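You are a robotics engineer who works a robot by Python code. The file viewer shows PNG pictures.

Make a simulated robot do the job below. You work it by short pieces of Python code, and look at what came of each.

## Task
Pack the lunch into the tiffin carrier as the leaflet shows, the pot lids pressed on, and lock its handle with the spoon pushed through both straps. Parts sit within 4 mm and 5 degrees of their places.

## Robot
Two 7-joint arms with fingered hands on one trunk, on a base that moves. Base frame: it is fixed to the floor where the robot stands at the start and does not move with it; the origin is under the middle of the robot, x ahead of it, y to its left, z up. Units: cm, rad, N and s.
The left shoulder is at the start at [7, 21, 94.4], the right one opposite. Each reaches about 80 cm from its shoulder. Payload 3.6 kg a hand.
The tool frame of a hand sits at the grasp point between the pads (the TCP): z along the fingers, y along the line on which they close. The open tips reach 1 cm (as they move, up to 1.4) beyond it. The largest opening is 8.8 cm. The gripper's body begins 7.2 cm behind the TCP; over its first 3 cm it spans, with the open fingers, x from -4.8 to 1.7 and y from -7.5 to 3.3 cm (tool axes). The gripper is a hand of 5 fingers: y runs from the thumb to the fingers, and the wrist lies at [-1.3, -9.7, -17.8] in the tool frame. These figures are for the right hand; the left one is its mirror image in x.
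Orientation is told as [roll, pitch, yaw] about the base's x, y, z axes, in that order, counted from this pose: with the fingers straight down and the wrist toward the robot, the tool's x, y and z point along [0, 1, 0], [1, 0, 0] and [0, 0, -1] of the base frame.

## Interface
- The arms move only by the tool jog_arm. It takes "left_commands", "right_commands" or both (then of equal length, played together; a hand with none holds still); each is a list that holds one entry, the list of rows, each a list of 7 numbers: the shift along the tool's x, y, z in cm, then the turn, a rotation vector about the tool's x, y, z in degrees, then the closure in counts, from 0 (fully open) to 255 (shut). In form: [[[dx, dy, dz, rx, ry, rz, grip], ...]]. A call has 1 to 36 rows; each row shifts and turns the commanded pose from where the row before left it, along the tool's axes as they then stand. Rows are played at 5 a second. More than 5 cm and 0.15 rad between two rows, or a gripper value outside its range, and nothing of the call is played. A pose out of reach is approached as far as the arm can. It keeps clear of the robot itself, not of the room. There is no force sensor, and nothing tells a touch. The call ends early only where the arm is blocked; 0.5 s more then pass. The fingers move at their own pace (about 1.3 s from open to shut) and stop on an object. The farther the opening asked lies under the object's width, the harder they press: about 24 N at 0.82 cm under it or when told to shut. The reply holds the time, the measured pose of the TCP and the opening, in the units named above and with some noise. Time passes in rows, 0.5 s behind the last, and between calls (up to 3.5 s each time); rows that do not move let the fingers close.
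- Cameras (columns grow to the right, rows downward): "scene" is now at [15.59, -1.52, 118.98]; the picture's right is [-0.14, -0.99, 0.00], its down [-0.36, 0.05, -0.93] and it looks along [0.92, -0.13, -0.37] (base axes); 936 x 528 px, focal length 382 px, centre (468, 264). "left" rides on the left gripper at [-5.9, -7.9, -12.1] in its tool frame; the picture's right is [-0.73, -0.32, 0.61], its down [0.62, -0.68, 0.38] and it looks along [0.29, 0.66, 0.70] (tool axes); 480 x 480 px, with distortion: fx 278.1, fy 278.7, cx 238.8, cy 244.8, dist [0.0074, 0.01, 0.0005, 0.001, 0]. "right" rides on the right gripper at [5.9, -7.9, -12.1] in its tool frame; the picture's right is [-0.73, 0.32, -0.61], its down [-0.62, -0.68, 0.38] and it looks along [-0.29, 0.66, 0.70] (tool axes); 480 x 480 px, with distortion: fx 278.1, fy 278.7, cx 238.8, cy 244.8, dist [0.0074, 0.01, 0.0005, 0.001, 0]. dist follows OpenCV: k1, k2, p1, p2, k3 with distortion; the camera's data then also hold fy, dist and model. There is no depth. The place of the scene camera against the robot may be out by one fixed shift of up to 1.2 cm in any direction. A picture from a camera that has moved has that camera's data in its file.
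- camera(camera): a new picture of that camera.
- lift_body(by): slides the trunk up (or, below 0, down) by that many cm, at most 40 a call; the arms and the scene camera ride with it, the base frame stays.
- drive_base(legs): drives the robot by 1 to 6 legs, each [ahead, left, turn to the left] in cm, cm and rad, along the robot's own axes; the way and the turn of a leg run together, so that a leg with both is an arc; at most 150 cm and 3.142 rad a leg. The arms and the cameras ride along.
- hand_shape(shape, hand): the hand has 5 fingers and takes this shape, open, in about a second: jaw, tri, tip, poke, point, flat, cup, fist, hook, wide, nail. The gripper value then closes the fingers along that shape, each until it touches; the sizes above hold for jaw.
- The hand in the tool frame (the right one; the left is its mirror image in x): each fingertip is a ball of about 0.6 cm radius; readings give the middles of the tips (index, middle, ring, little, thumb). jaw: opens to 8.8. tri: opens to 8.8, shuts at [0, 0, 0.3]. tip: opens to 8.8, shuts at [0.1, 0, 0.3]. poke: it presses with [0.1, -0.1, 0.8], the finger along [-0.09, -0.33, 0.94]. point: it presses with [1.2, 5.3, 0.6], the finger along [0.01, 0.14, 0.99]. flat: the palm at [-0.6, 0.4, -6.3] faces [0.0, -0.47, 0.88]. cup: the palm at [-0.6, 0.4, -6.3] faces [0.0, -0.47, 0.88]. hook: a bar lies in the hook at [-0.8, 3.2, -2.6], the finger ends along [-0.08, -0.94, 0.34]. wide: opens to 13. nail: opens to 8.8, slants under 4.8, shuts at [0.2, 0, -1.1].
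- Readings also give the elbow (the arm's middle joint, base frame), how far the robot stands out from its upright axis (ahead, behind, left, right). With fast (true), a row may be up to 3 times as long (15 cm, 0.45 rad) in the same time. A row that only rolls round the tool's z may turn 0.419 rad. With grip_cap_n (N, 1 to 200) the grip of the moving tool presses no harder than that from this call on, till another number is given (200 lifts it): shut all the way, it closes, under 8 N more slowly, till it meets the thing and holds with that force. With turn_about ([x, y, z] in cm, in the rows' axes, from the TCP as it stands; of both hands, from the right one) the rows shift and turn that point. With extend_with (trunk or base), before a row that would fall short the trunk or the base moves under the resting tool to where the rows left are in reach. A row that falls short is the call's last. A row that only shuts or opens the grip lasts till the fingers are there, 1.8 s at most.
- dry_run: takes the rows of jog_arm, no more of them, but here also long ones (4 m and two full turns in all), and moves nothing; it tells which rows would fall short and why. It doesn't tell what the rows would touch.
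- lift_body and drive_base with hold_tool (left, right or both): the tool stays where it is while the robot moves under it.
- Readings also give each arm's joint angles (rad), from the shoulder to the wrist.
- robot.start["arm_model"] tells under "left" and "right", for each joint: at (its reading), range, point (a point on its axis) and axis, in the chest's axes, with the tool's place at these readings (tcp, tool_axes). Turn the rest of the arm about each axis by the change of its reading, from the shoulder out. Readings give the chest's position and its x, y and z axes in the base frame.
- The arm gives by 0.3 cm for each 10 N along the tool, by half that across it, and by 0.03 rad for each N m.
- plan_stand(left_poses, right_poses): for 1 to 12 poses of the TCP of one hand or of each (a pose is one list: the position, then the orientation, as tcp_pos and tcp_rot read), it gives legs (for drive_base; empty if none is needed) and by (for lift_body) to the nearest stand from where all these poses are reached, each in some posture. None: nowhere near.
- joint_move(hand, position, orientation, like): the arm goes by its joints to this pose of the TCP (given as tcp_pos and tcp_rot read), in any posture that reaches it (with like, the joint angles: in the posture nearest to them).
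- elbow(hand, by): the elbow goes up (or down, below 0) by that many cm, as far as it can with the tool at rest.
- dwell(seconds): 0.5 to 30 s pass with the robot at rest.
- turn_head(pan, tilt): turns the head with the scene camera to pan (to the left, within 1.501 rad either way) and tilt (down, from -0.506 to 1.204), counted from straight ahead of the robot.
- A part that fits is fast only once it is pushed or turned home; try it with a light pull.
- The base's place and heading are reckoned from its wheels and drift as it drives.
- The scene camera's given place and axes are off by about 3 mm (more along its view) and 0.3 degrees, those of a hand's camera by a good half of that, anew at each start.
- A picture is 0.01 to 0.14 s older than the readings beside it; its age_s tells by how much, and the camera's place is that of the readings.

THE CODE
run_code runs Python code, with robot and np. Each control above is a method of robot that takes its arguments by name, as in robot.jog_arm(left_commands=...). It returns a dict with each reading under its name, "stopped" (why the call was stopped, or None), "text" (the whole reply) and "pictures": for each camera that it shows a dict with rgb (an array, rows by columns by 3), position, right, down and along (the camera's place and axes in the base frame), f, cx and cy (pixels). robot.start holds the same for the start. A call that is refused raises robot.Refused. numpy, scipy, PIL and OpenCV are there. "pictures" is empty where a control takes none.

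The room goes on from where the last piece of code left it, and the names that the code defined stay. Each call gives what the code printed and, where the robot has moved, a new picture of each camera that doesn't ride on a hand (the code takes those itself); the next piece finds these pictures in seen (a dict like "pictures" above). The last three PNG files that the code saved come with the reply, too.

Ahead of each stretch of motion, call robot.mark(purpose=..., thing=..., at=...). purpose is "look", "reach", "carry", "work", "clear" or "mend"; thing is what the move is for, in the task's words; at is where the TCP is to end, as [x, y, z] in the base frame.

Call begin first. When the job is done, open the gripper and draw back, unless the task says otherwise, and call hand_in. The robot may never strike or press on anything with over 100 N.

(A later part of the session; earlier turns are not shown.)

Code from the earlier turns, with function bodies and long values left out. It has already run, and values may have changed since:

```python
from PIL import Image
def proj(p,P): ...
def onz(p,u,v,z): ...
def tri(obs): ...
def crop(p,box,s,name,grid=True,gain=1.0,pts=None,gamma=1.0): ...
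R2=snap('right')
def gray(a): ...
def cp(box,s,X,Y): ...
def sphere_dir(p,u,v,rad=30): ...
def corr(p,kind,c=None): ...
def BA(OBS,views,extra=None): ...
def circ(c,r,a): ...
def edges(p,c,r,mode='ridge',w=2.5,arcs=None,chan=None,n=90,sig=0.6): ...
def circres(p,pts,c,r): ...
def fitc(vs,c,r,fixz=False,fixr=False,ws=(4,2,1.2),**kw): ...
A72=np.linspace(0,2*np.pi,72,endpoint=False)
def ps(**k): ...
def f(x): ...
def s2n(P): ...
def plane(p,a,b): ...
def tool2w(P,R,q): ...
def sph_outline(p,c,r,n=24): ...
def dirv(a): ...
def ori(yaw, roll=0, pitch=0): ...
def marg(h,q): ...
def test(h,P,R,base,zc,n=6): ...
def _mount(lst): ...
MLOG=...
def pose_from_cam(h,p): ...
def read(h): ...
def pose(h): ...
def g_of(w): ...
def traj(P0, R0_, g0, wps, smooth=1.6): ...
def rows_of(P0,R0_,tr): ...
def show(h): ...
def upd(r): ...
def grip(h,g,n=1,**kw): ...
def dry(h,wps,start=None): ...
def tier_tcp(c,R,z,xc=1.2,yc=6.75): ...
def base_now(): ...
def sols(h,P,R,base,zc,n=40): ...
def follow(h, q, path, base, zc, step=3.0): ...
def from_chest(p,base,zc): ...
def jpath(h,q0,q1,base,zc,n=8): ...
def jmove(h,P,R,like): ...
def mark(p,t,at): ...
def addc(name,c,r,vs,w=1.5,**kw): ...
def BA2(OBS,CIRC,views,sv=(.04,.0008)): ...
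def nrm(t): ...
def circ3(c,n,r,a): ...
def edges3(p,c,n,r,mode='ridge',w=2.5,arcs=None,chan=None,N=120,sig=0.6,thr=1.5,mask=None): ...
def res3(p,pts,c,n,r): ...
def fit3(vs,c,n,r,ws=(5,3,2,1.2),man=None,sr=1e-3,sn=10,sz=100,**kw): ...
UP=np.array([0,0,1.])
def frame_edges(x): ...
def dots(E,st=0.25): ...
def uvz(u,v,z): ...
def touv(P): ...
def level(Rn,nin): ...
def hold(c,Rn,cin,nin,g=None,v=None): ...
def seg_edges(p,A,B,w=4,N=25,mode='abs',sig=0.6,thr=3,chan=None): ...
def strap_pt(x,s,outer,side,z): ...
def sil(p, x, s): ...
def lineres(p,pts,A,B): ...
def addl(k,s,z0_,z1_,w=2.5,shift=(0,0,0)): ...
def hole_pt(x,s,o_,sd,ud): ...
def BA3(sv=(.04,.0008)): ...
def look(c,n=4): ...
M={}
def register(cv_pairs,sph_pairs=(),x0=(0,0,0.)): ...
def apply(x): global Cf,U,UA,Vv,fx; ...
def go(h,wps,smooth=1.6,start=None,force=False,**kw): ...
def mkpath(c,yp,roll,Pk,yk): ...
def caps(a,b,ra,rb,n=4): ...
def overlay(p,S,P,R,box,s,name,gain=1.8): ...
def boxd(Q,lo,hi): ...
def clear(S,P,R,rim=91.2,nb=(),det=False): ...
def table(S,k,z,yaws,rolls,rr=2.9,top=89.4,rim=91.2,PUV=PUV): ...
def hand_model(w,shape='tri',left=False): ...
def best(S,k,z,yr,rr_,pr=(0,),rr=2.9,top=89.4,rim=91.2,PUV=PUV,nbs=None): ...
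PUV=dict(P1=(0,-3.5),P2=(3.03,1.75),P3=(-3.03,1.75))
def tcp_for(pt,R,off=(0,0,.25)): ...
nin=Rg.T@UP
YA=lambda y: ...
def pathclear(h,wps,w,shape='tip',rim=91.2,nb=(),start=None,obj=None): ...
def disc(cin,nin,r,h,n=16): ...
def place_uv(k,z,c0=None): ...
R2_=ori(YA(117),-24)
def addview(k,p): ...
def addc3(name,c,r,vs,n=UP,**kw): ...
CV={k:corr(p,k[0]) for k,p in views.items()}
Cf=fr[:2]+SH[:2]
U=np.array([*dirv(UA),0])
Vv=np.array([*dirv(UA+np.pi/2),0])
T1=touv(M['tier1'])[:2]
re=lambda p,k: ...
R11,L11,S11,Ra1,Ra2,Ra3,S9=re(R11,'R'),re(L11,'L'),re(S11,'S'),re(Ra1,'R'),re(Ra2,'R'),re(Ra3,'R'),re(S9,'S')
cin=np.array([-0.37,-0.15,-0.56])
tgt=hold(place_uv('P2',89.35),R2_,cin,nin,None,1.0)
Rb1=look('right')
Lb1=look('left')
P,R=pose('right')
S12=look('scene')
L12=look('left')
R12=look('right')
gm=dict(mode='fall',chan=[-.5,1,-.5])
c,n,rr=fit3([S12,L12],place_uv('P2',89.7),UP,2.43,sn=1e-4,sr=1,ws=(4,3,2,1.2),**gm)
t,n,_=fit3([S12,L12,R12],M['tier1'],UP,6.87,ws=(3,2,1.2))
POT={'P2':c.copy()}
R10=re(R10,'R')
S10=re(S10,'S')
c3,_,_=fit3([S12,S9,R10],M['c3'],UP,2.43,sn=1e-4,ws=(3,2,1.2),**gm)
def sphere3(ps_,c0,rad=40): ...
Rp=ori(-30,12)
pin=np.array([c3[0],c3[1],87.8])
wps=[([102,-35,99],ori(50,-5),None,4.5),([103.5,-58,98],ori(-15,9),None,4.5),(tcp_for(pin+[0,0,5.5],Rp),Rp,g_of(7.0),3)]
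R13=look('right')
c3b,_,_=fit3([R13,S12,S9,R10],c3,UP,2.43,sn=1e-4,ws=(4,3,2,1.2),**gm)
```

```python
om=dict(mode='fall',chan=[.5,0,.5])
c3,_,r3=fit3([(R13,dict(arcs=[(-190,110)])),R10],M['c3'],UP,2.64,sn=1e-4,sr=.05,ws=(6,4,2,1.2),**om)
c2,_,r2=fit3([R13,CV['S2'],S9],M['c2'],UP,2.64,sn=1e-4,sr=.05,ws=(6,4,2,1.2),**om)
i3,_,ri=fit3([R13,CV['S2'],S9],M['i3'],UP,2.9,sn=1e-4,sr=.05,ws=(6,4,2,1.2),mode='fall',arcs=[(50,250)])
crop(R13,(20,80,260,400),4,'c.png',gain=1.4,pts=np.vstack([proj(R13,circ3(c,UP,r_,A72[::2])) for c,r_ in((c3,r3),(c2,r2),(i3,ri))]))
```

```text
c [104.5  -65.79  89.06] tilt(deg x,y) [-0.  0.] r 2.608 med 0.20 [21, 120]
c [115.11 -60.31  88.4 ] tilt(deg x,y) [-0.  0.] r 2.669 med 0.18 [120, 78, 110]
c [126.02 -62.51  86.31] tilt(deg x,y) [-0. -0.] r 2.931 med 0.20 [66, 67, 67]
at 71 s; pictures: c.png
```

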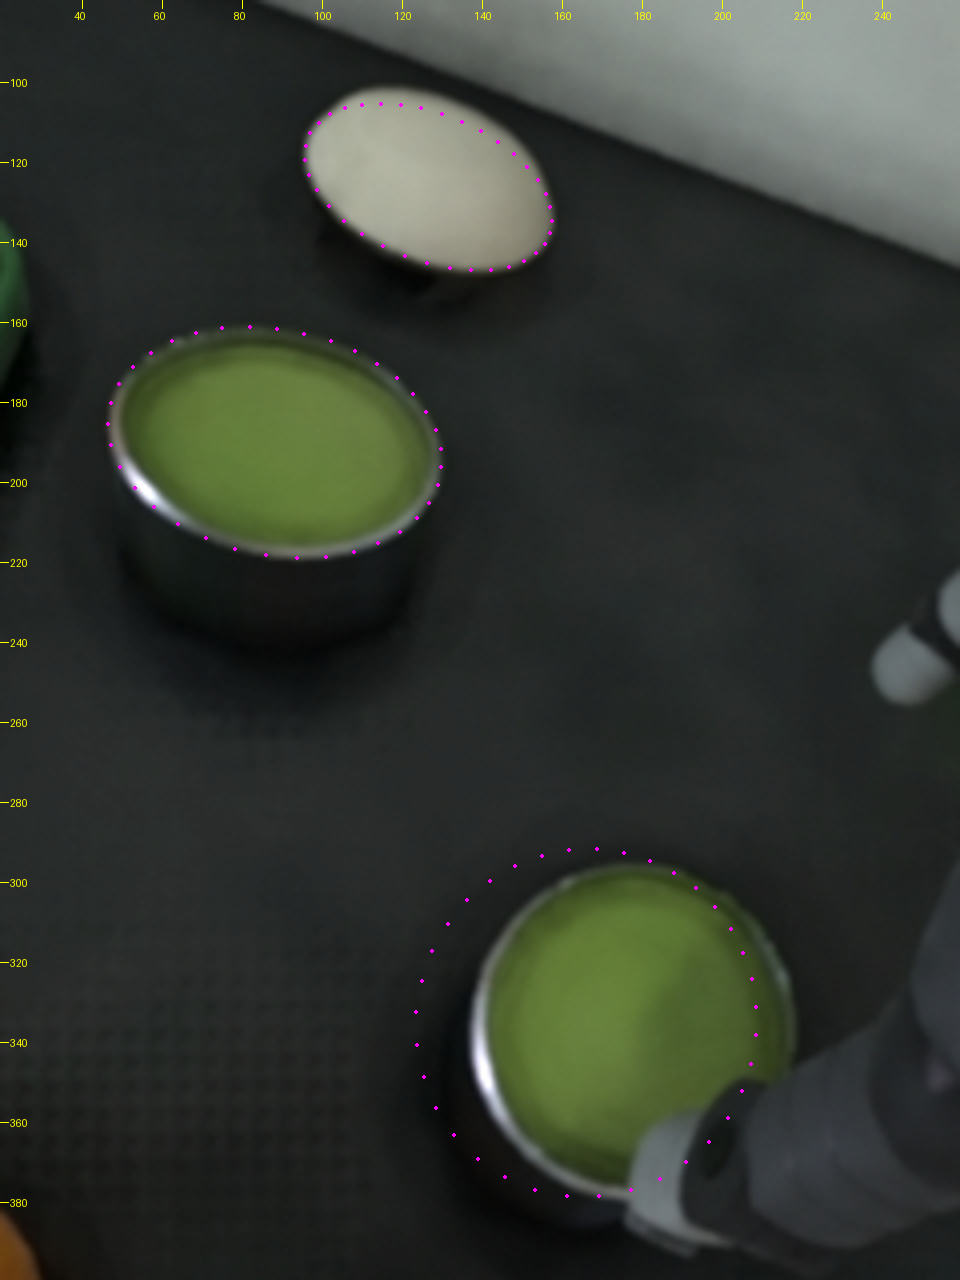

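```python
M['c2']=c2.copy();M['i3']=i3.copy()
c3,_,r3=fit3([(R13,dict(arcs=[(-190,100)])),R10],onz(R13,178,337,88.45),UP,2.66,sn=1e-4,sr=.05,ws=(4,2,1.2),**om)
crop(R13,(120,280,240,400),7,'c.png',gain=1.4,pts=proj(R13,circ3(c3,UP,r3,A72[::2])))
```

```text
c [104.47 -66.66  88.55] tilt(deg x,y) [0. 0.] r 2.639 med 0.14 [73, 44]
at 71 s; pictures: c.png
```

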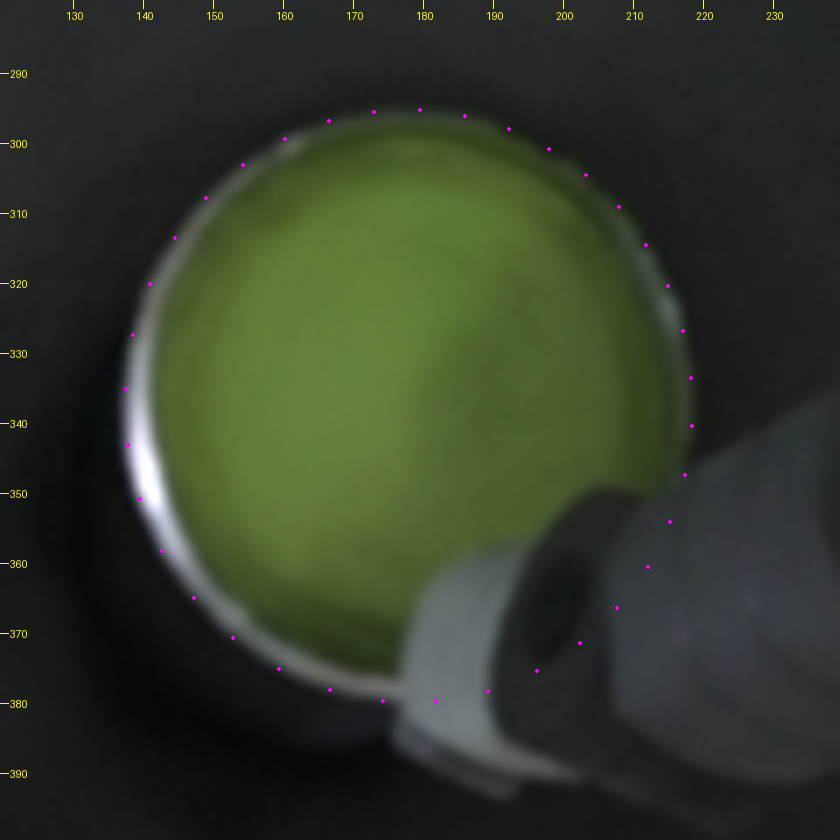

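```python
OFF=(0,-.1,.25)
pin=np.array([c3[0],c3[1],87.78]);mark('reach','second chutney pot',pin)
go('right',[(tcp_for(pin+[0,0,2.8],Rp,OFF),Rp,None,2),(tcp_for(pin,Rp,OFF),Rp,None,1.2)])
grip('right',255,grip_cap_n=10)
Pg,Rg=pose('right');Ra2=look('right')
c,_,_=fit3([(Ra2,dict(arcs=[(-80,130)]))],c3,UP,2.64,sn=1e-4,sz=.05,ws=(4,2,1.2),**om)
cin=Rg.T@(c-Pg);nin=Rg.T@UP;print(cin)
crop(Ra2,(140,190,340,400),4,'a.png',gain=1.4,pts=proj(Ra2,circ3(c,UP,2.64,A72[::2])))
R3_=ori(YA(59),12)
wps=[(Pg+[0,0,5],Rg,None,2),hold([102,-55,97.5],ori(-10,12),cin,nin),hold(uvz(-1,-14,97.5),ori(YA(62),12),cin,nin,None,4.3),hold(uvz(-1.8,-2,96.3),ori(YA(62),12),cin,nin,None,3),hold(place_uv('P3',95.4),R3_,cin,nin,None,1.8)]
nb=[(*touv(POT['P2'])[:2],2.65,89.8)]
pathclear('right',wps+[hold(place_uv('P3',89.7),R3_,cin,nin,None,1.8)],4.8,rim=91.35,nb=nb,obj=disc(cin,nin,2.62,3.2))
print(dry('right',wps+[hold(place_uv('P3',89.7),R3_,cin,nin,None,1.8)]))
```

```text
rows 6 err [0.04 0.3  0.19] [-0.14 -0.29 -0.04]
right t 72.4 P [104.57 -66.46  88.21] rpy [ 12.02  -0.32 -30.04] w 6.9 q [1.199, 1.501, -1.89, 0.548, 2.712, -0.675, -0.532] stop None
w 4.47 [[-0.02, 2.72, 0.47], [-0.69, -0.25, -4.59], [-2.15, -0.59, -5.09], [-2.91, -0.72, -5.65], [-0.04, -3.02, 0.19]] None
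c [104.58 -66.55  88.56] tilt(deg x,y) [0. 0.] r 2.640 med 0.10 [61]
[-0.    0.06 -0.38]
clear [54.3 54.7 54.9 53.6 51.2 48.9 46.3 42.3 38.4 34.5 30.5 26.6 22.7 18.7 14.8 11.   7.3  4.2  2.5  2.2  1.9  2.3  1.9  0.9  0.4  0.4  0.4  0.4] {'wall': (0.4, [1.9, 0.0, 3.3]), 'near': (1.47, [1.8, -1.8, -0.0]), 'far': (4.17, [-3.4, 1.8, -6.8]), 'nb0': (1.13, [-3.0, 1.0, 2.3])}
every row is in reach
right fingertips at the last pose, as now bent (base frame): [[92.9, 6.3, 89.3], [93.5, 2.7, 94.0], [94.9, 2.0, 94.2], [95.8, 1.6, 94.5], [91.1, 0.7, 89.5]]
at 74 s; pictures: scene, a.png
```

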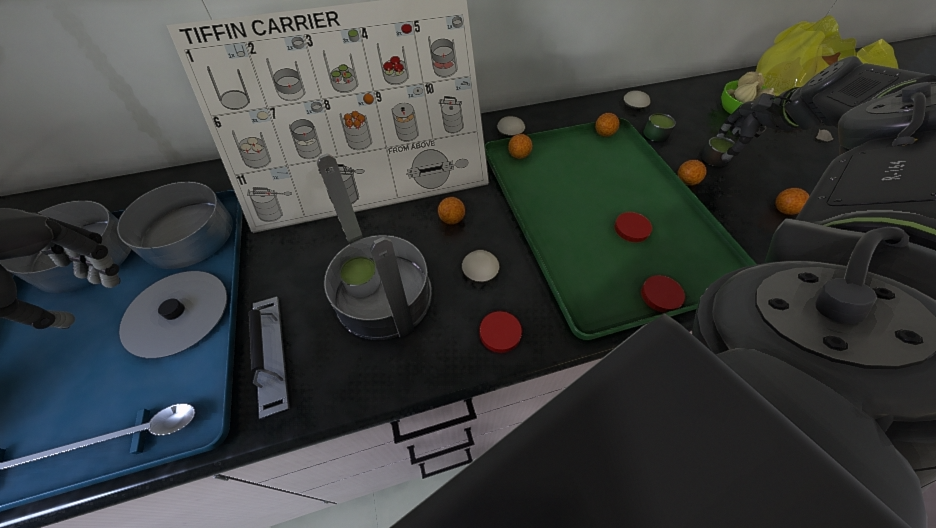

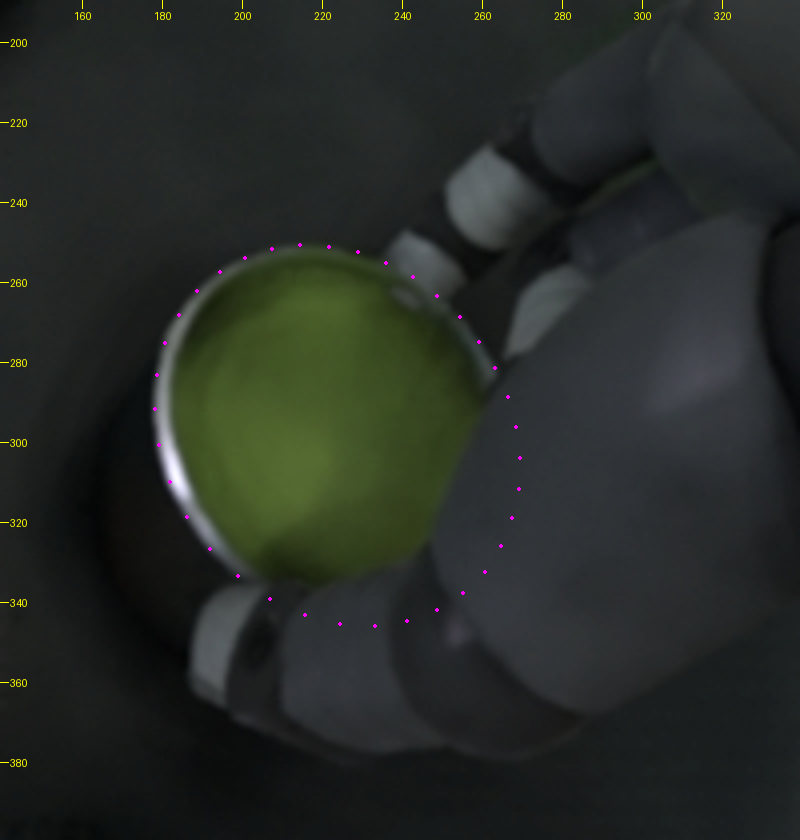

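```python
mark('carry','second chutney pot into the tier',place_uv('P3',89.3))
go('right',wps)
S14=look('scene');L14=look('left');R14=look('right');P,R=pose('right');c=P+R@cin;print(touv(c)-[*T1,0])
c,n,rr=fit3([(R14,dict(arcs=[(20,230)])),(L14,dict(arcs=[(100,330)]))],c,UP,2.43,sn=1e-4,sr=.03,ws=(3,2,1.2),**gm);print(touv(c)-[*T1,0],R.T@(c-P))
crop(S14,(290,130,520,360),5,'a.png',gain=1.7,pts=proj(S14,circ3(c,UP,rr,A72[::2])))
crop(L14,(260,0,480,220),5,'b.png',gain=1.5,pts=proj(L14,circ3(c,UP,rr,A72[::2])))
crop(R14,(0,100,380,480),3,'c.png',gain=1.4,pts=np.vstack([proj(R14,circ3(c,UP,rr,A72[::2])),proj(R14,circ3(M['tier1'],UP,6.87,A72))]))
```

```text
rows 25 err [-0.05 -0.25  0.23] [ 0.51  0.33 -0.04]
right t 80.7 P [91.94  3.37 95.26] rpy [12.43 -0.7  72.12] w 4.42 q [1.452, 1.059, -1.599, 2.225, 1.524, -0.817, 0.218] stop None
[-3.13  1.52 95.63]
c [92.16  3.5  95.61] tilt(deg x,y) [ 0. -0.] r 2.421 med 0.29 [15, 44]
[-2.99  1.6  95.61] [-0.09  0.2  -0.38]
at 81 s; pictures: scene, a.png, b.png, c.png
```

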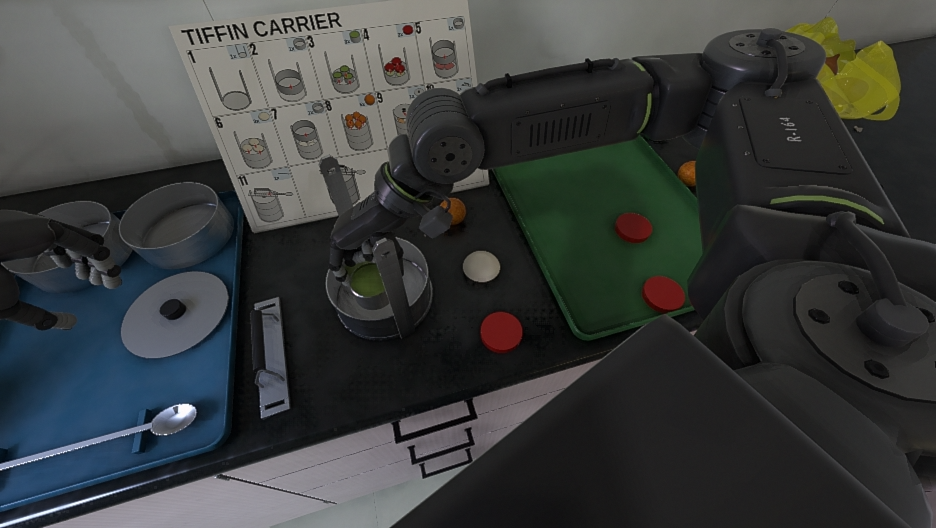

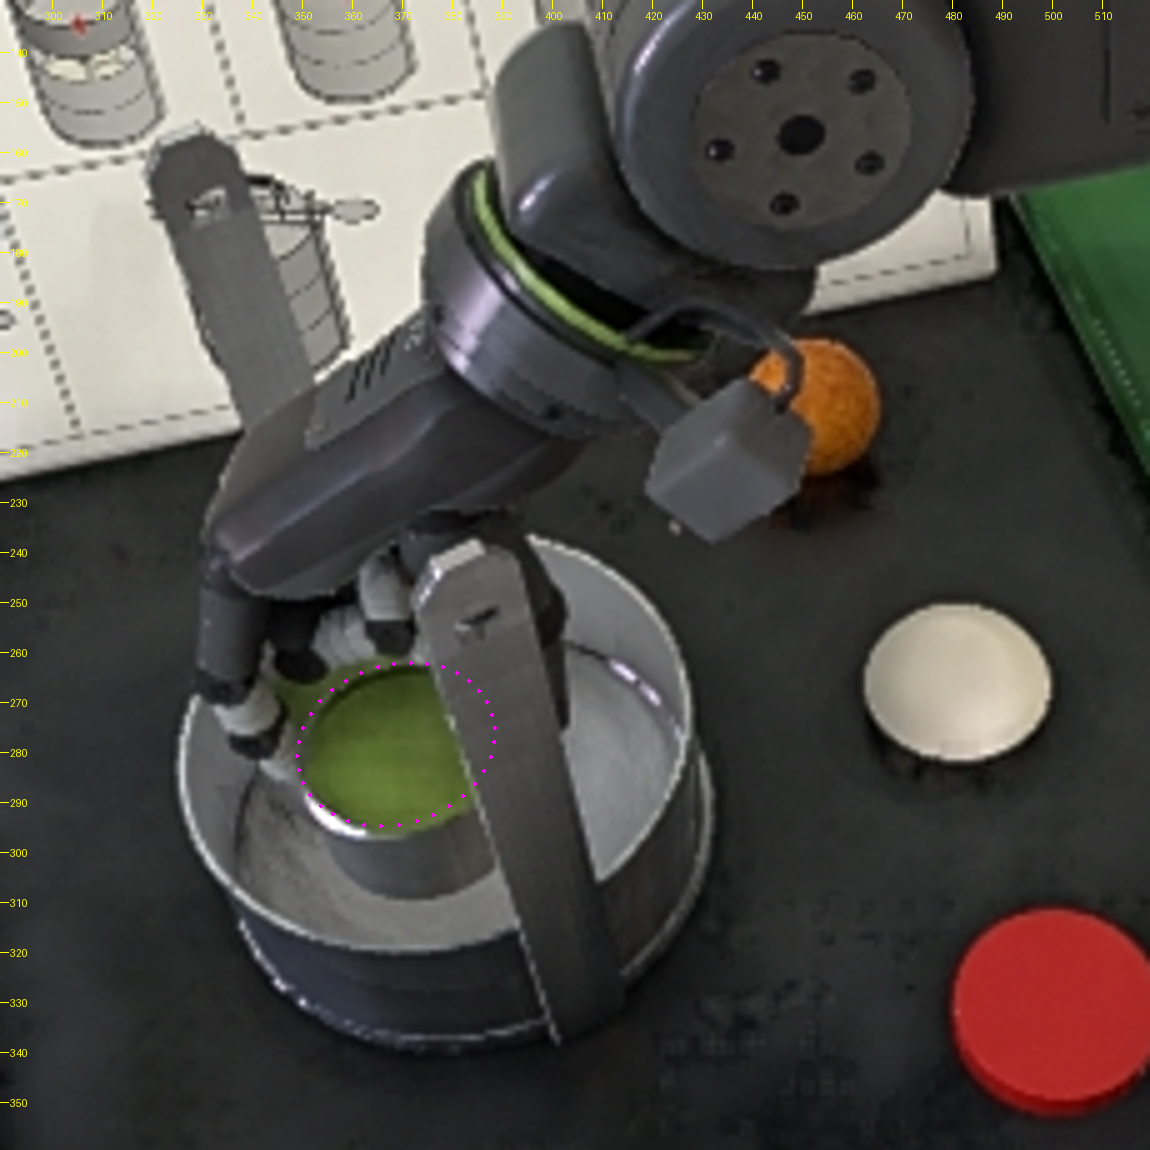

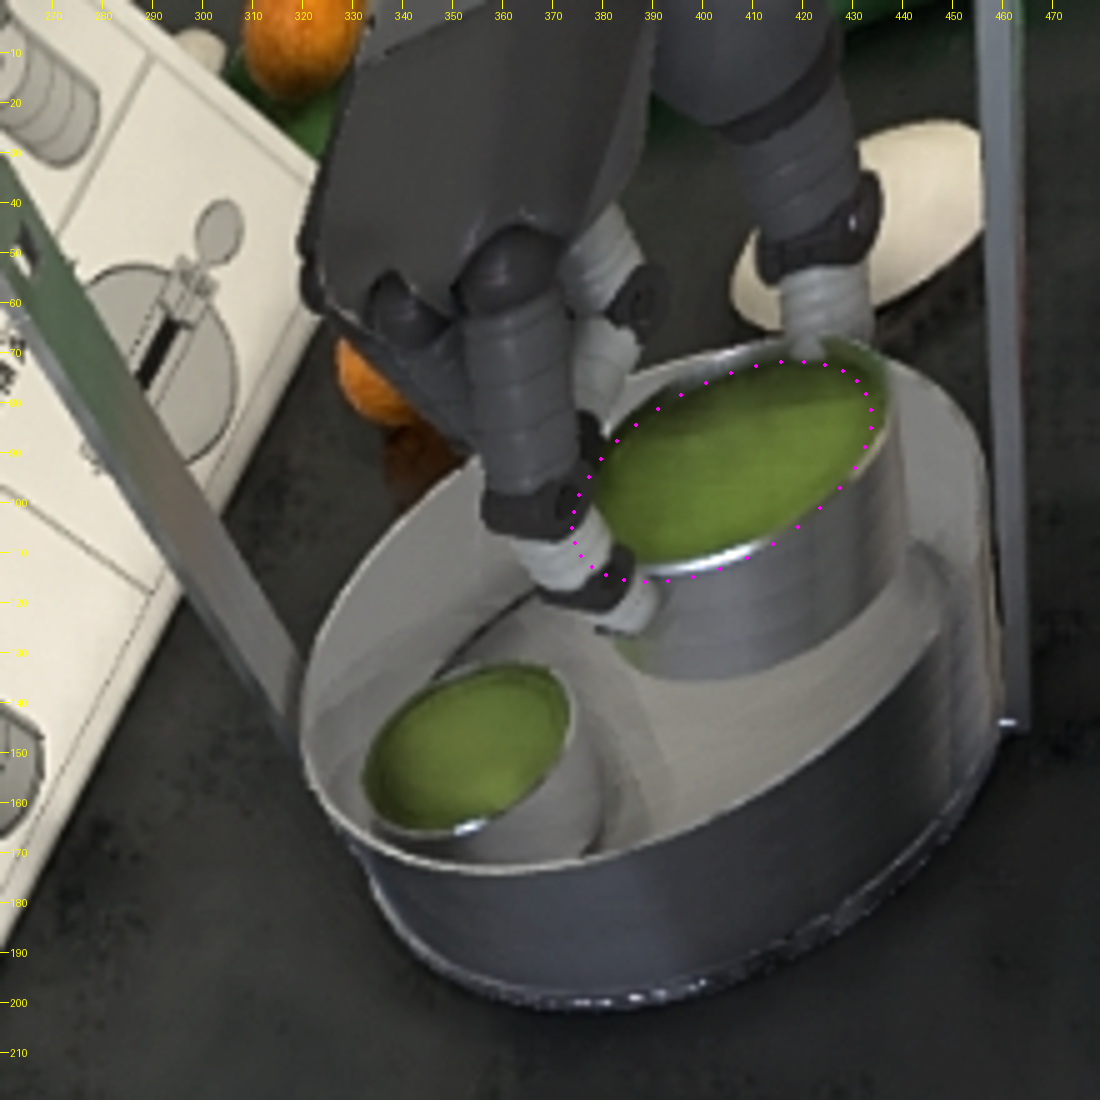

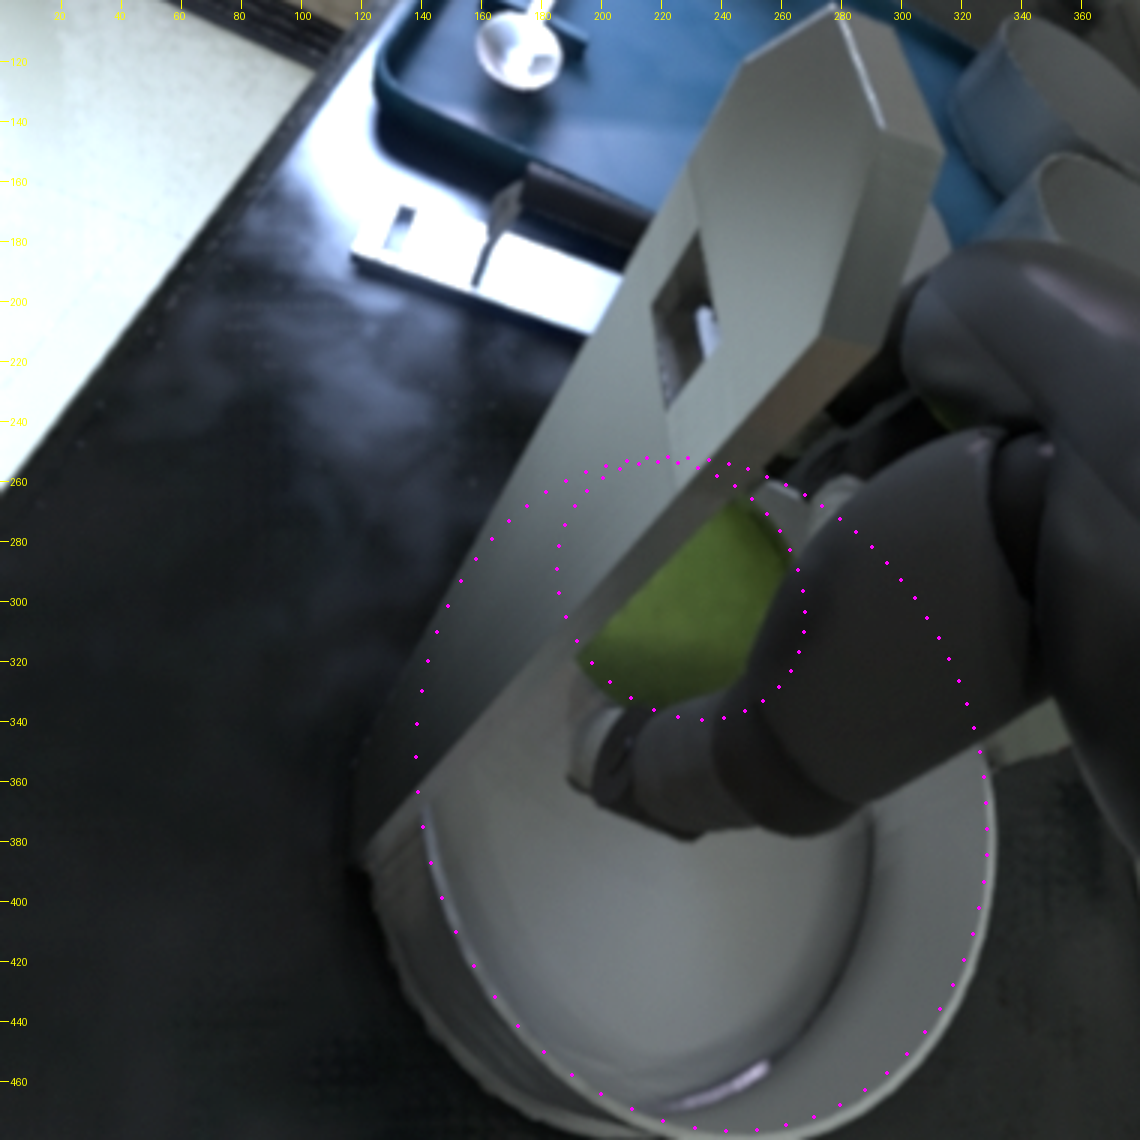

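```python
man=[(L14,[cp((260,0),5,*q) for q in [(640,563),(700,560),(760,540),(830,495),(875,440),(887,390),(865,348),(780,355),(700,378),(640,412),(605,455)]]),(S14,[cp((290,130),5,*q) for q in [(305,735),(330,690),(380,665),(430,662),(310,790),(345,822),(400,833),(460,812)]])]
c,n,rr=fit3([],P+R@cin,UP,2.43,man=man,ws=(),sr=.05);print(touv(c)-[*T1,0],R.T@(c-P))
```

```text
c [91.93  3.36 95.82] tilt(deg x,y) [-0.62 -2.35] r 2.455 med 0.36 [11, 8]
[-3.25  1.51 95.82] [ 0.13 -0.01 -0.55]
at 81 s; pictures: none, as the robot has not moved
```

```python
cin=np.array([0.1,0.0,-0.52])
tgt=hold(place_uv('P3',89.6),R3_,cin,nin,None,1.0);print(tgt[0])
go('right',[(tgt[0]+[0,0,3.5],tgt[1],None,1.5),tgt])
P,R=pose('right');print(touv(P+R@cin)-[*T1,0])
mark('clear','second chutney pot',uvz(-1,-14,97.5))
grip('right',g_of(5.9))
P,R=pose('right')
go('right',[(P+[0,0,4],R,None,1.8),(uvz(-1.8,-2,95.5),ori(YA(62),12),None,3),(uvz(-0.5,-14,97.5),ori(YA(58),10),g_of(7),4)])
S15=look('scene');L15=look('left');R15=look('right')
c,n,rr=fit3([(S15,dict(arcs=[(20,200)])),L15],place_uv('P3',89.79),UP,2.43,sn=1e-4,sr=1,sz=.05,ws=(4,3,2,1.2),**gm);print(touv(c)-[*T1,0])
t,n,_=fit3([S15,L15,R15],M['tier1'],UP,6.87,ws=(3,2,1.2));print(touv(t))
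crop(S15,(300,200,460,350),6,'a.png',gain=1.7,pts=proj(S15,circ3(c,UP,rr,A72[::2])))
crop(L15,(300,40,480,220),5,'b.png',gain=1.5,pts=proj(L15,circ3(c,UP,rr,A72[::2])))
crop(R15,(0,0,480,480),2.5,'c.png',gain=1.4,pts=proj(R15,circ3(c,UP,rr,A72[::2])))
```

```text
[92.07  3.65 89.07]
rows 7 err [0.03 0.02 0.1 ] [-0.13  0.01 -0.09]
right t 82.6 P [92.11  3.67 89.18] rpy [11.93 -0.19 72.07] w 4.42 q [1.325, 1.019, -1.658, 2.162, 1.374, -0.726, 0.211] stop None
[-2.99  1.76 89.7 ]
w 6.13 [[0.0, 3.59, 0.45], [-0.71, -0.29, -3.99], [-2.18, -0.64, -4.67], [-3.05, -0.73, -5.24], [-0.02, -3.7, 0.22]] None
rows 9 err [ 0.08 -0.01 -0.15] [0.23 0.07 0.08]
right t 86.6 P [ 98.44 -11.24  97.35] rpy [10.14 -0.2  71.24] w 7.1 q [1.443, 1.408, -1.492, 2.039, 1.941, -0.99, -0.417] stop None
c [92.19  3.37 89.63] tilt(deg x,y) [0. 0.] r 2.470 med 0.21 [51, 103]
[-2.99  1.46 89.63]
c [95.59  2.61 91.31] tilt(deg x,y) [0.37 0.05] r 6.870 med 0.18 [89, 120, 118]
[-0.04  0.1  91.31]
at 87 s; pictures: scene, a.png, b.png, c.png
```

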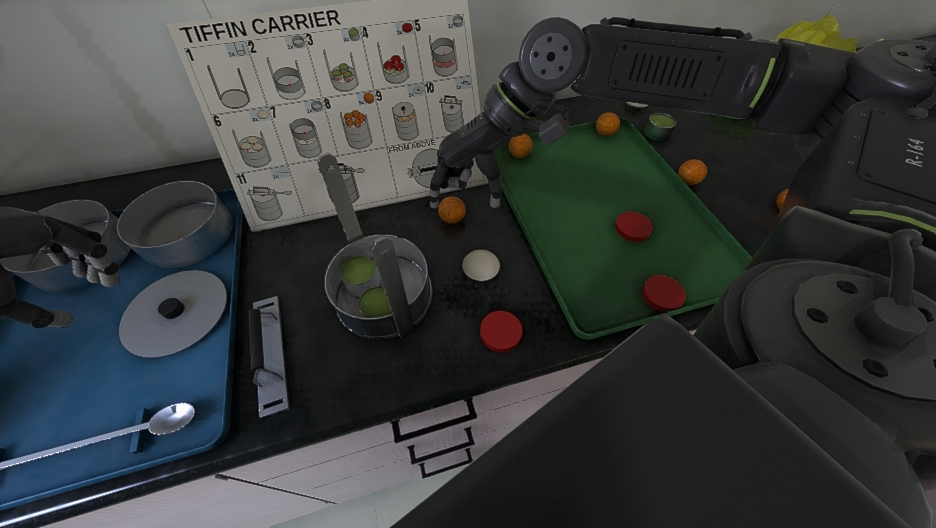

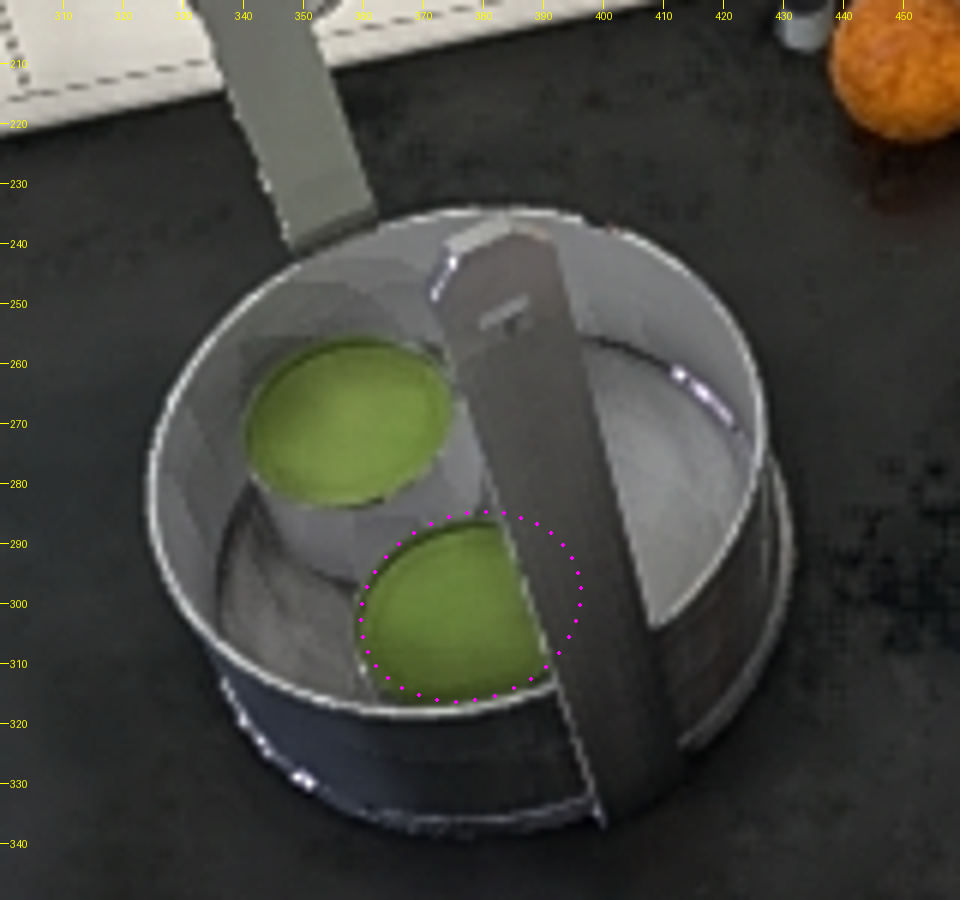

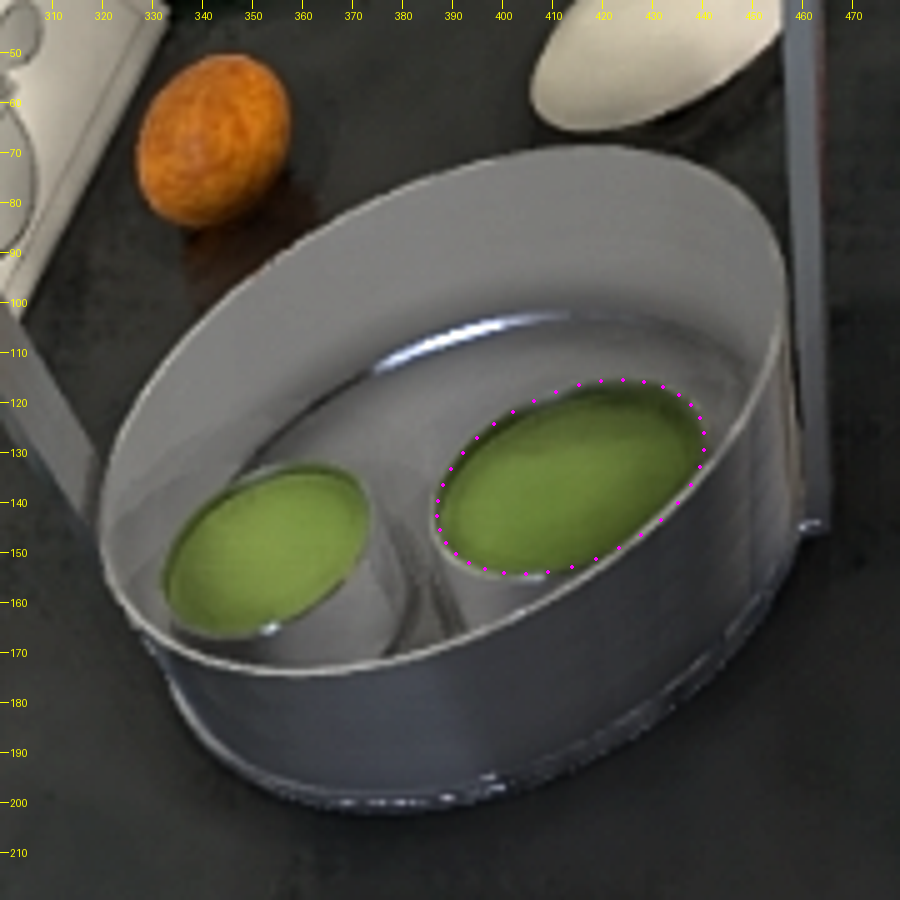

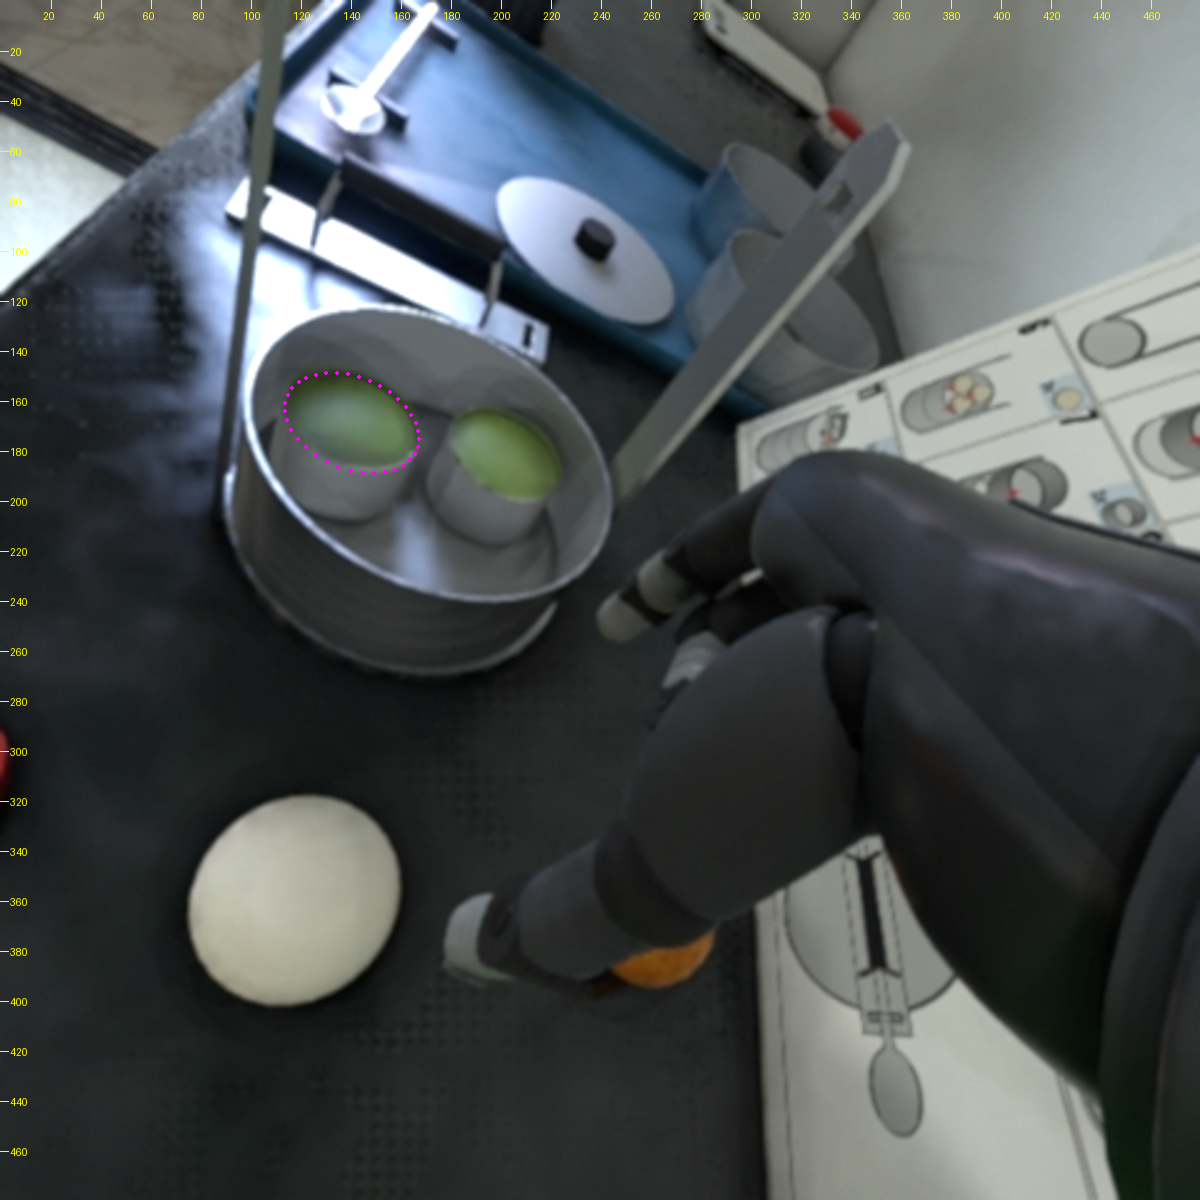

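```python
POT['P3']=c.copy()
for nm,p in (('S',S15),('L',L15),('R',R15)):
    t,n,_=fit3([p],M['tier1'],UP,6.87,sz=.01,sn=1e-4,ws=(3,2,1.2));print(nm,touv(t))
def toolcam(p,h,ph):
    P,R=pose_from_cam(h,ph);q=dict(p);q.update(position=R.T@(p['position']-P),right=R.T@p['right'],down=R.T@p['down'],along=R.T@p['along']);return q
TC=dict(a=toolcam(S14,'right',R14),b=toolcam(S11,'right',R11),c=toolcam(S15,'right',R15),d=toolcam(CV['S2'],'right',R2),e=toolcam(S12,'right',R12))
tm,Rm=_mount(MLOG['right']);print(tm)
def boxpts(c,Rm,a):
    cs_=np.array([[i,j,k] for i in(-1,1) for j in(-1,1) for k in(-1,1)])*a/2
    E=[(p,q) for i,p in enumerate(cs_) for q in cs_[i+1:] if (abs(p-q)>1e-9).sum()==1]
    return c+dots(E,.15)@Rm.T
bp=boxpts(tm+Rm@[0,0,-1.2],Rm,np.array([1.9,1.9,1.6]))
ims=[]
for k in 'abcd':
    p=TC[k];u0,v0=proj(p,tm+Rm@[0,0,-1])[0].astype(int);hw=45 if k!='d' else 60
    crop(p,(u0-hw,v0-hw,u0+hw,v0+hw),720/(2*hw),'t.png',gain=2,pts=proj(p,bp));ims.append(np.array(Image.open('t.png')))
Image.fromarray(np.vstack([np.hstack(ims[:2]),np.hstack(ims[2:])])).save('a.png')
```

```text
c [95.39  2.64 91.34] tilt(deg x,y) [0. 0.] r 6.870 med 0.10 [113]
S [-0.23  0.18 91.34]
c [95.6   2.63 91.34] tilt(deg x,y) [ 0. -0.] r 6.870 med 0.10 [120]
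L [-0.03  0.12 91.34]
c [95.58  2.59 91.34] tilt(deg x,y) [0. 0.] r 6.870 med 0.20 [117]
R [-0.05  0.09 91.34]
[  5.8   -7.91 -12.13]
at 87 s; pictures: t.png, a.png
```

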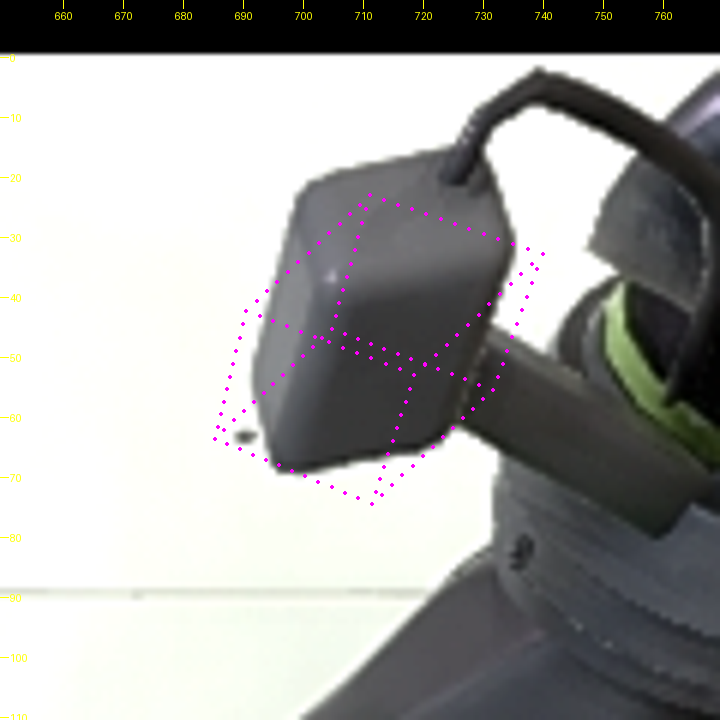

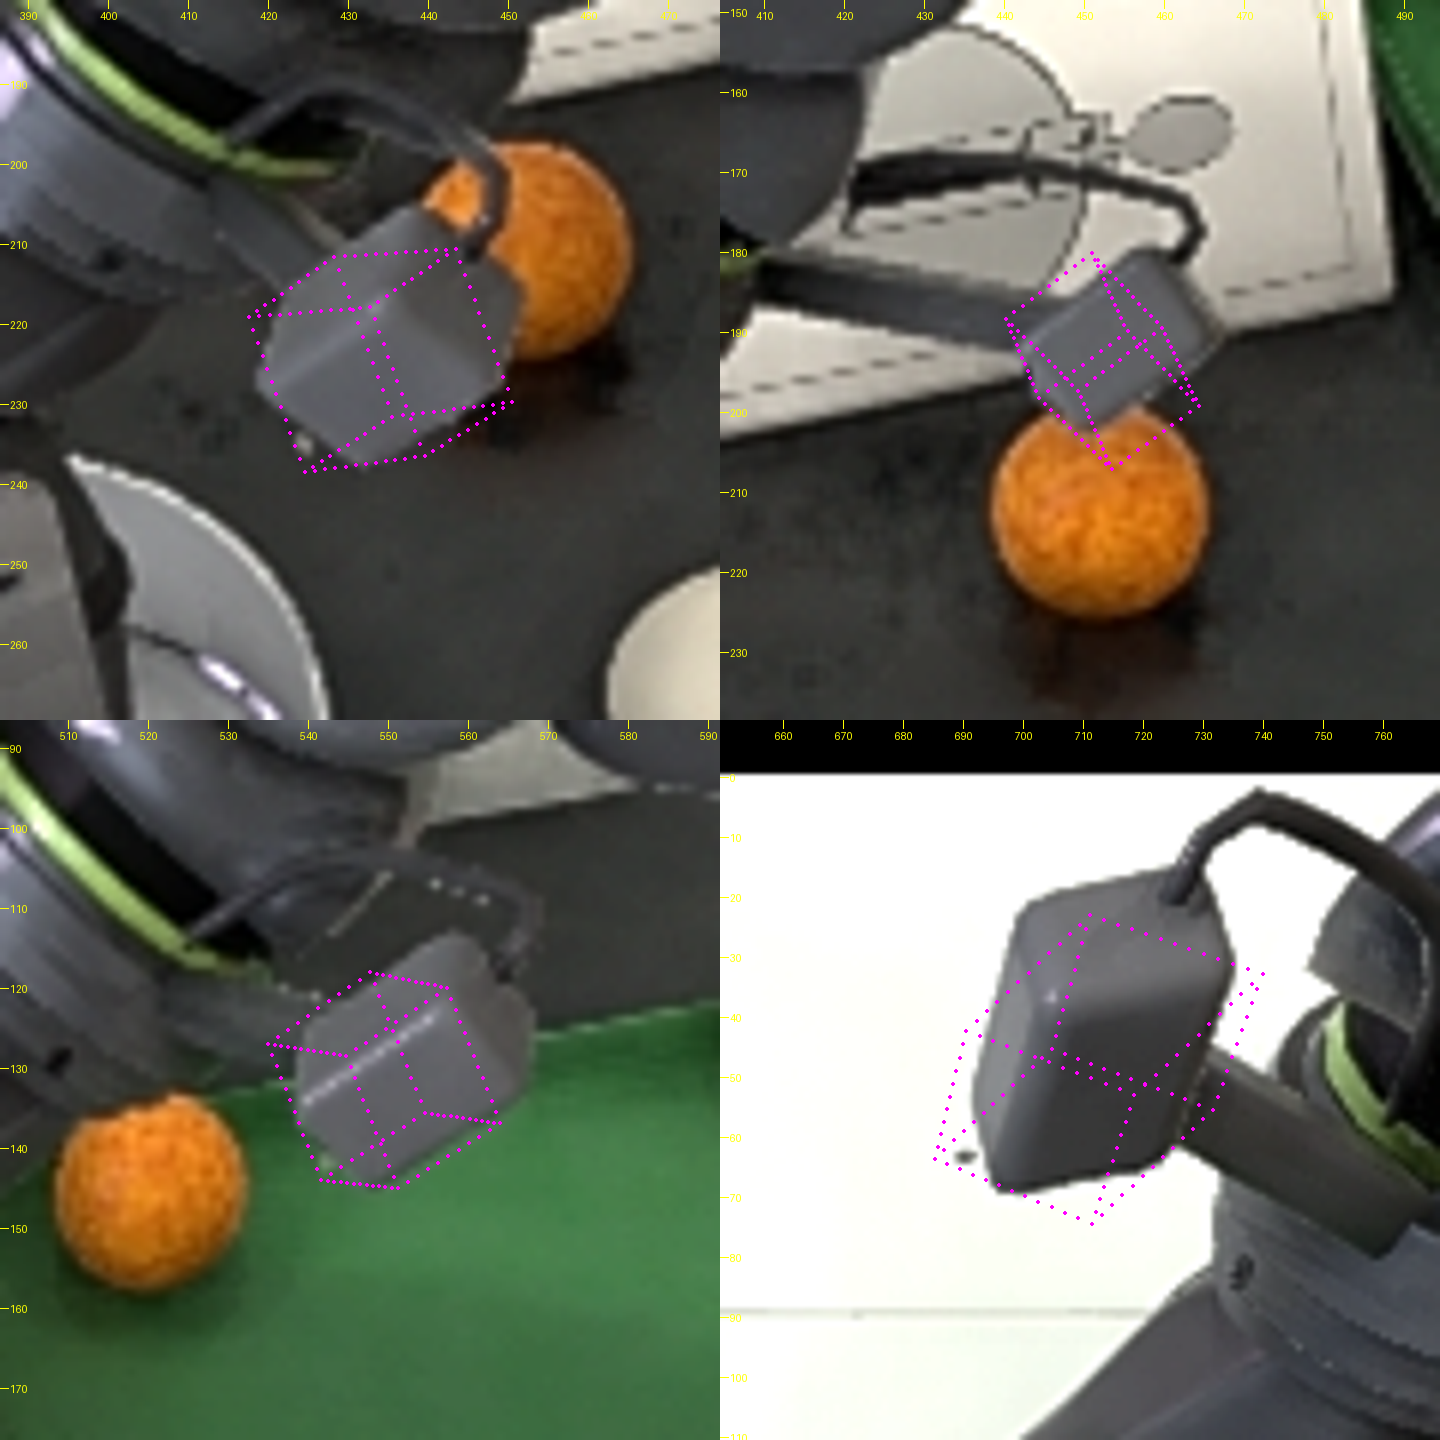

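```python
_hm2=hand_model
def hand_model(w,shape='tri',left=False):
    S=_hm2(w,shape,False)[:-9]
    S=np.vstack([S,[(6.15,-8.9,-13.1,1.5)],caps((5.5,-8.6,-13),(2.2,-6.3,-12.3),.6,.6,5),caps((6,-10,-14.7),(3.3,-9,-15.3),.4,.4)])
    if left:S[:,0]*=-1
    return S
T1=np.array([-0.17,0.13]);TC0=T1.copy()
def clear(S,P,R,rim=91.35,nb=(),det=False):
    W_=tool2w(P,R,S[:,:3])-[*Cf,0];Q=np.c_[W_@U,W_@Vv,W_[:,2]];r_=S[:,3]
    rad=np.hypot(Q[:,0]-TC0[0],Q[:,1]-TC0[1]);o={}
    o['wall']=boxd(np.c_[rad,Q[:,2]],np.array([6.76,85]),np.array([7.0,rim]))-r_
    o['near']=boxd(Q,np.array([-7.63,-1.1,85]),np.array([-7.22,1.1,106.2]))-r_
    o['far']=boxd(Q,np.array([7.22,-1.1,85]),np.array([7.63,1.1,106.2]))-r_
    for i,(u_,v_,rr,top) in enumerate(nb): o['nb%d'%i]=boxd(np.c_[np.hypot(Q[:,0]-u_,Q[:,1]-v_),Q[:,2]],np.array([-9,80]),np.array([rr,top]))-r_
    if det: return {k:(round(float(v.min()),2),np.round(S[np.argmin(v),:3],1).tolist()) for k,v in o.items()}
    return min(v.min() for v in o.values())
PU={k:tuple(np.array(v)+T1) for k,v in PUV.items()}
print('pot');best(hand_model(5.8,'tip'),'P1',89.2,range(-6,25,2),range(-12,17,2),(5,10,15),rr=2.65,top=89.8,rim=91.35,PUV=PU)
print('lid');
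for pi in (0,3):best(hand_model(6.0,'tip'),'P1',89.75,range(0,25,2),range(-12,17,2),(pi,),top=90,rim=91.35,PUV=PU)
best(hand_model(6.2,'tip'),'P2',89.75,range(105,135,3),range(-36,-9,3),top=90,rim=91.35,PUV=PU)
best(hand_model(6.2,'tip'),'P3',89.75,range(45,75,3),range(-6,24,3),top=90,rim=91.35,PUV=PU)
```

```text
pot
P1 yaw 0 roll 4 pitch 10 {'wall': (0.25, [0.0, -3.8, -3.2]), 'near': (0.62, [2.2, -6.3, -12.3]), 'far': (3.68, [0.6, 3.9, -2.8]), 'nb0': (1.84, [0.2, 3.6, -0.4]), 'nb1': (1.86, [0.0, -3.5, 0.2])}
lid
P1 yaw 10 roll 6 pitch 0 {'wall': (0.09, [0.0, -4.0, -1.5]), 'near': (0.5, [4.7, -8.0, -12.8]), 'far': (2.99, [0.6, 4.0, -2.8]), 'nb0': (0.91, [0.2, 3.7, -0.4]), 'nb1': (2.28, [0.0, -3.6, 0.2])}
P1 yaw 4 roll 10 pitch 3 {'wall': (0.2, [-2.3, 2.2, -2.8]), 'near': (0.79, [3.8, -7.4, -12.6]), 'far': (3.3, [0.6, 4.0, -2.8]), 'nb0': (1.36, [0.1, 3.6, 0.3]), 'nb1': (1.87, [0.0, -3.6, 0.2])}
P2 yaw 117 roll -21 pitch 0 {'wall': (0.96, [0.1, 3.7, 0.3]), 'near': (5.45, [0.4, 1.8, -6.8]), 'far': (1.7, [-3.4, -3.0, -9.5]), 'nb0': (1.21, [0.0, -4.0, -1.5]), 'nb1': (1.31, [0.4, 3.9, -1.0])}
P3 yaw 60 roll 18 pitch 0 {'wall': (0.79, [0.4, 3.9, -1.0]), 'near': (1.44, [0.0, -3.7, 0.2]), 'far': (3.5, [-3.4, 1.8, -6.8]), 'nb0': (1.46, [-2.2, 0.2, -2.9]), 'nb1': (1.0, [-2.3, 2.2, -2.8])}
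at 87 s; pictures: none, as the robot has not moved
```

```python
Rp=ori(-38,5,11)
pin=np.array([M['c2'][0],M['c2'][1],87.35]);mark('reach','third chutney pot',pin)
wps=[([104,-35,99],ori(20,7,5),None,4.5),([112,-54,97],ori(-28,5,10),None,4.5),(tcp_for(pin+[0,0,5.5],Rp,OFF),Rp,g_of(7.0),3)]
print(dry('right',wps+[(tcp_for(pin,Rp,OFF),Rp)]))
go('right',wps)
R16=look('right')
c2,_,r2=fit3([(R16,dict(arcs=[(-190,100)]))],M['c2'],UP,2.64,sn=1e-4,sr=.02,sz=.05,ws=(6,4,2,1.2),**om)
crop(R16,(0,0,480,480),2.5,'c.png',gain=1.4,pts=np.vstack([proj(R16,circ3(c2,UP,r2,A72[::2])),proj(R16,circ3(M['i3'],UP,2.93,A72[::2]))]))
```

```text
every row is in reach
right fingertips at the last pose, as now bent (base frame): [[118.4, -62.9, 88.5], [113.7, -60.4, 91.9], [112.4, -61.3, 92.4], [111.7, -61.9, 92.8], [112.0, -57.7, 87.0]]
rows 18 err [ 0.04 -0.01  0.45] [-0.32  0.05 -0.18]
right t 91.4 P [115.18 -60.37  93.57] rpy [  4.81 -11.12 -39.1 ] w 7.11 q [1.213, 1.487, -1.47, 0.967, 1.239, -0.572, 0.723] stop None
c [115.01 -60.37  88.4 ] tilt(deg x,y) [ 0. -0.] r 2.676 med 0.10 [74]
at 91 s; pictures: scene, c.png
```

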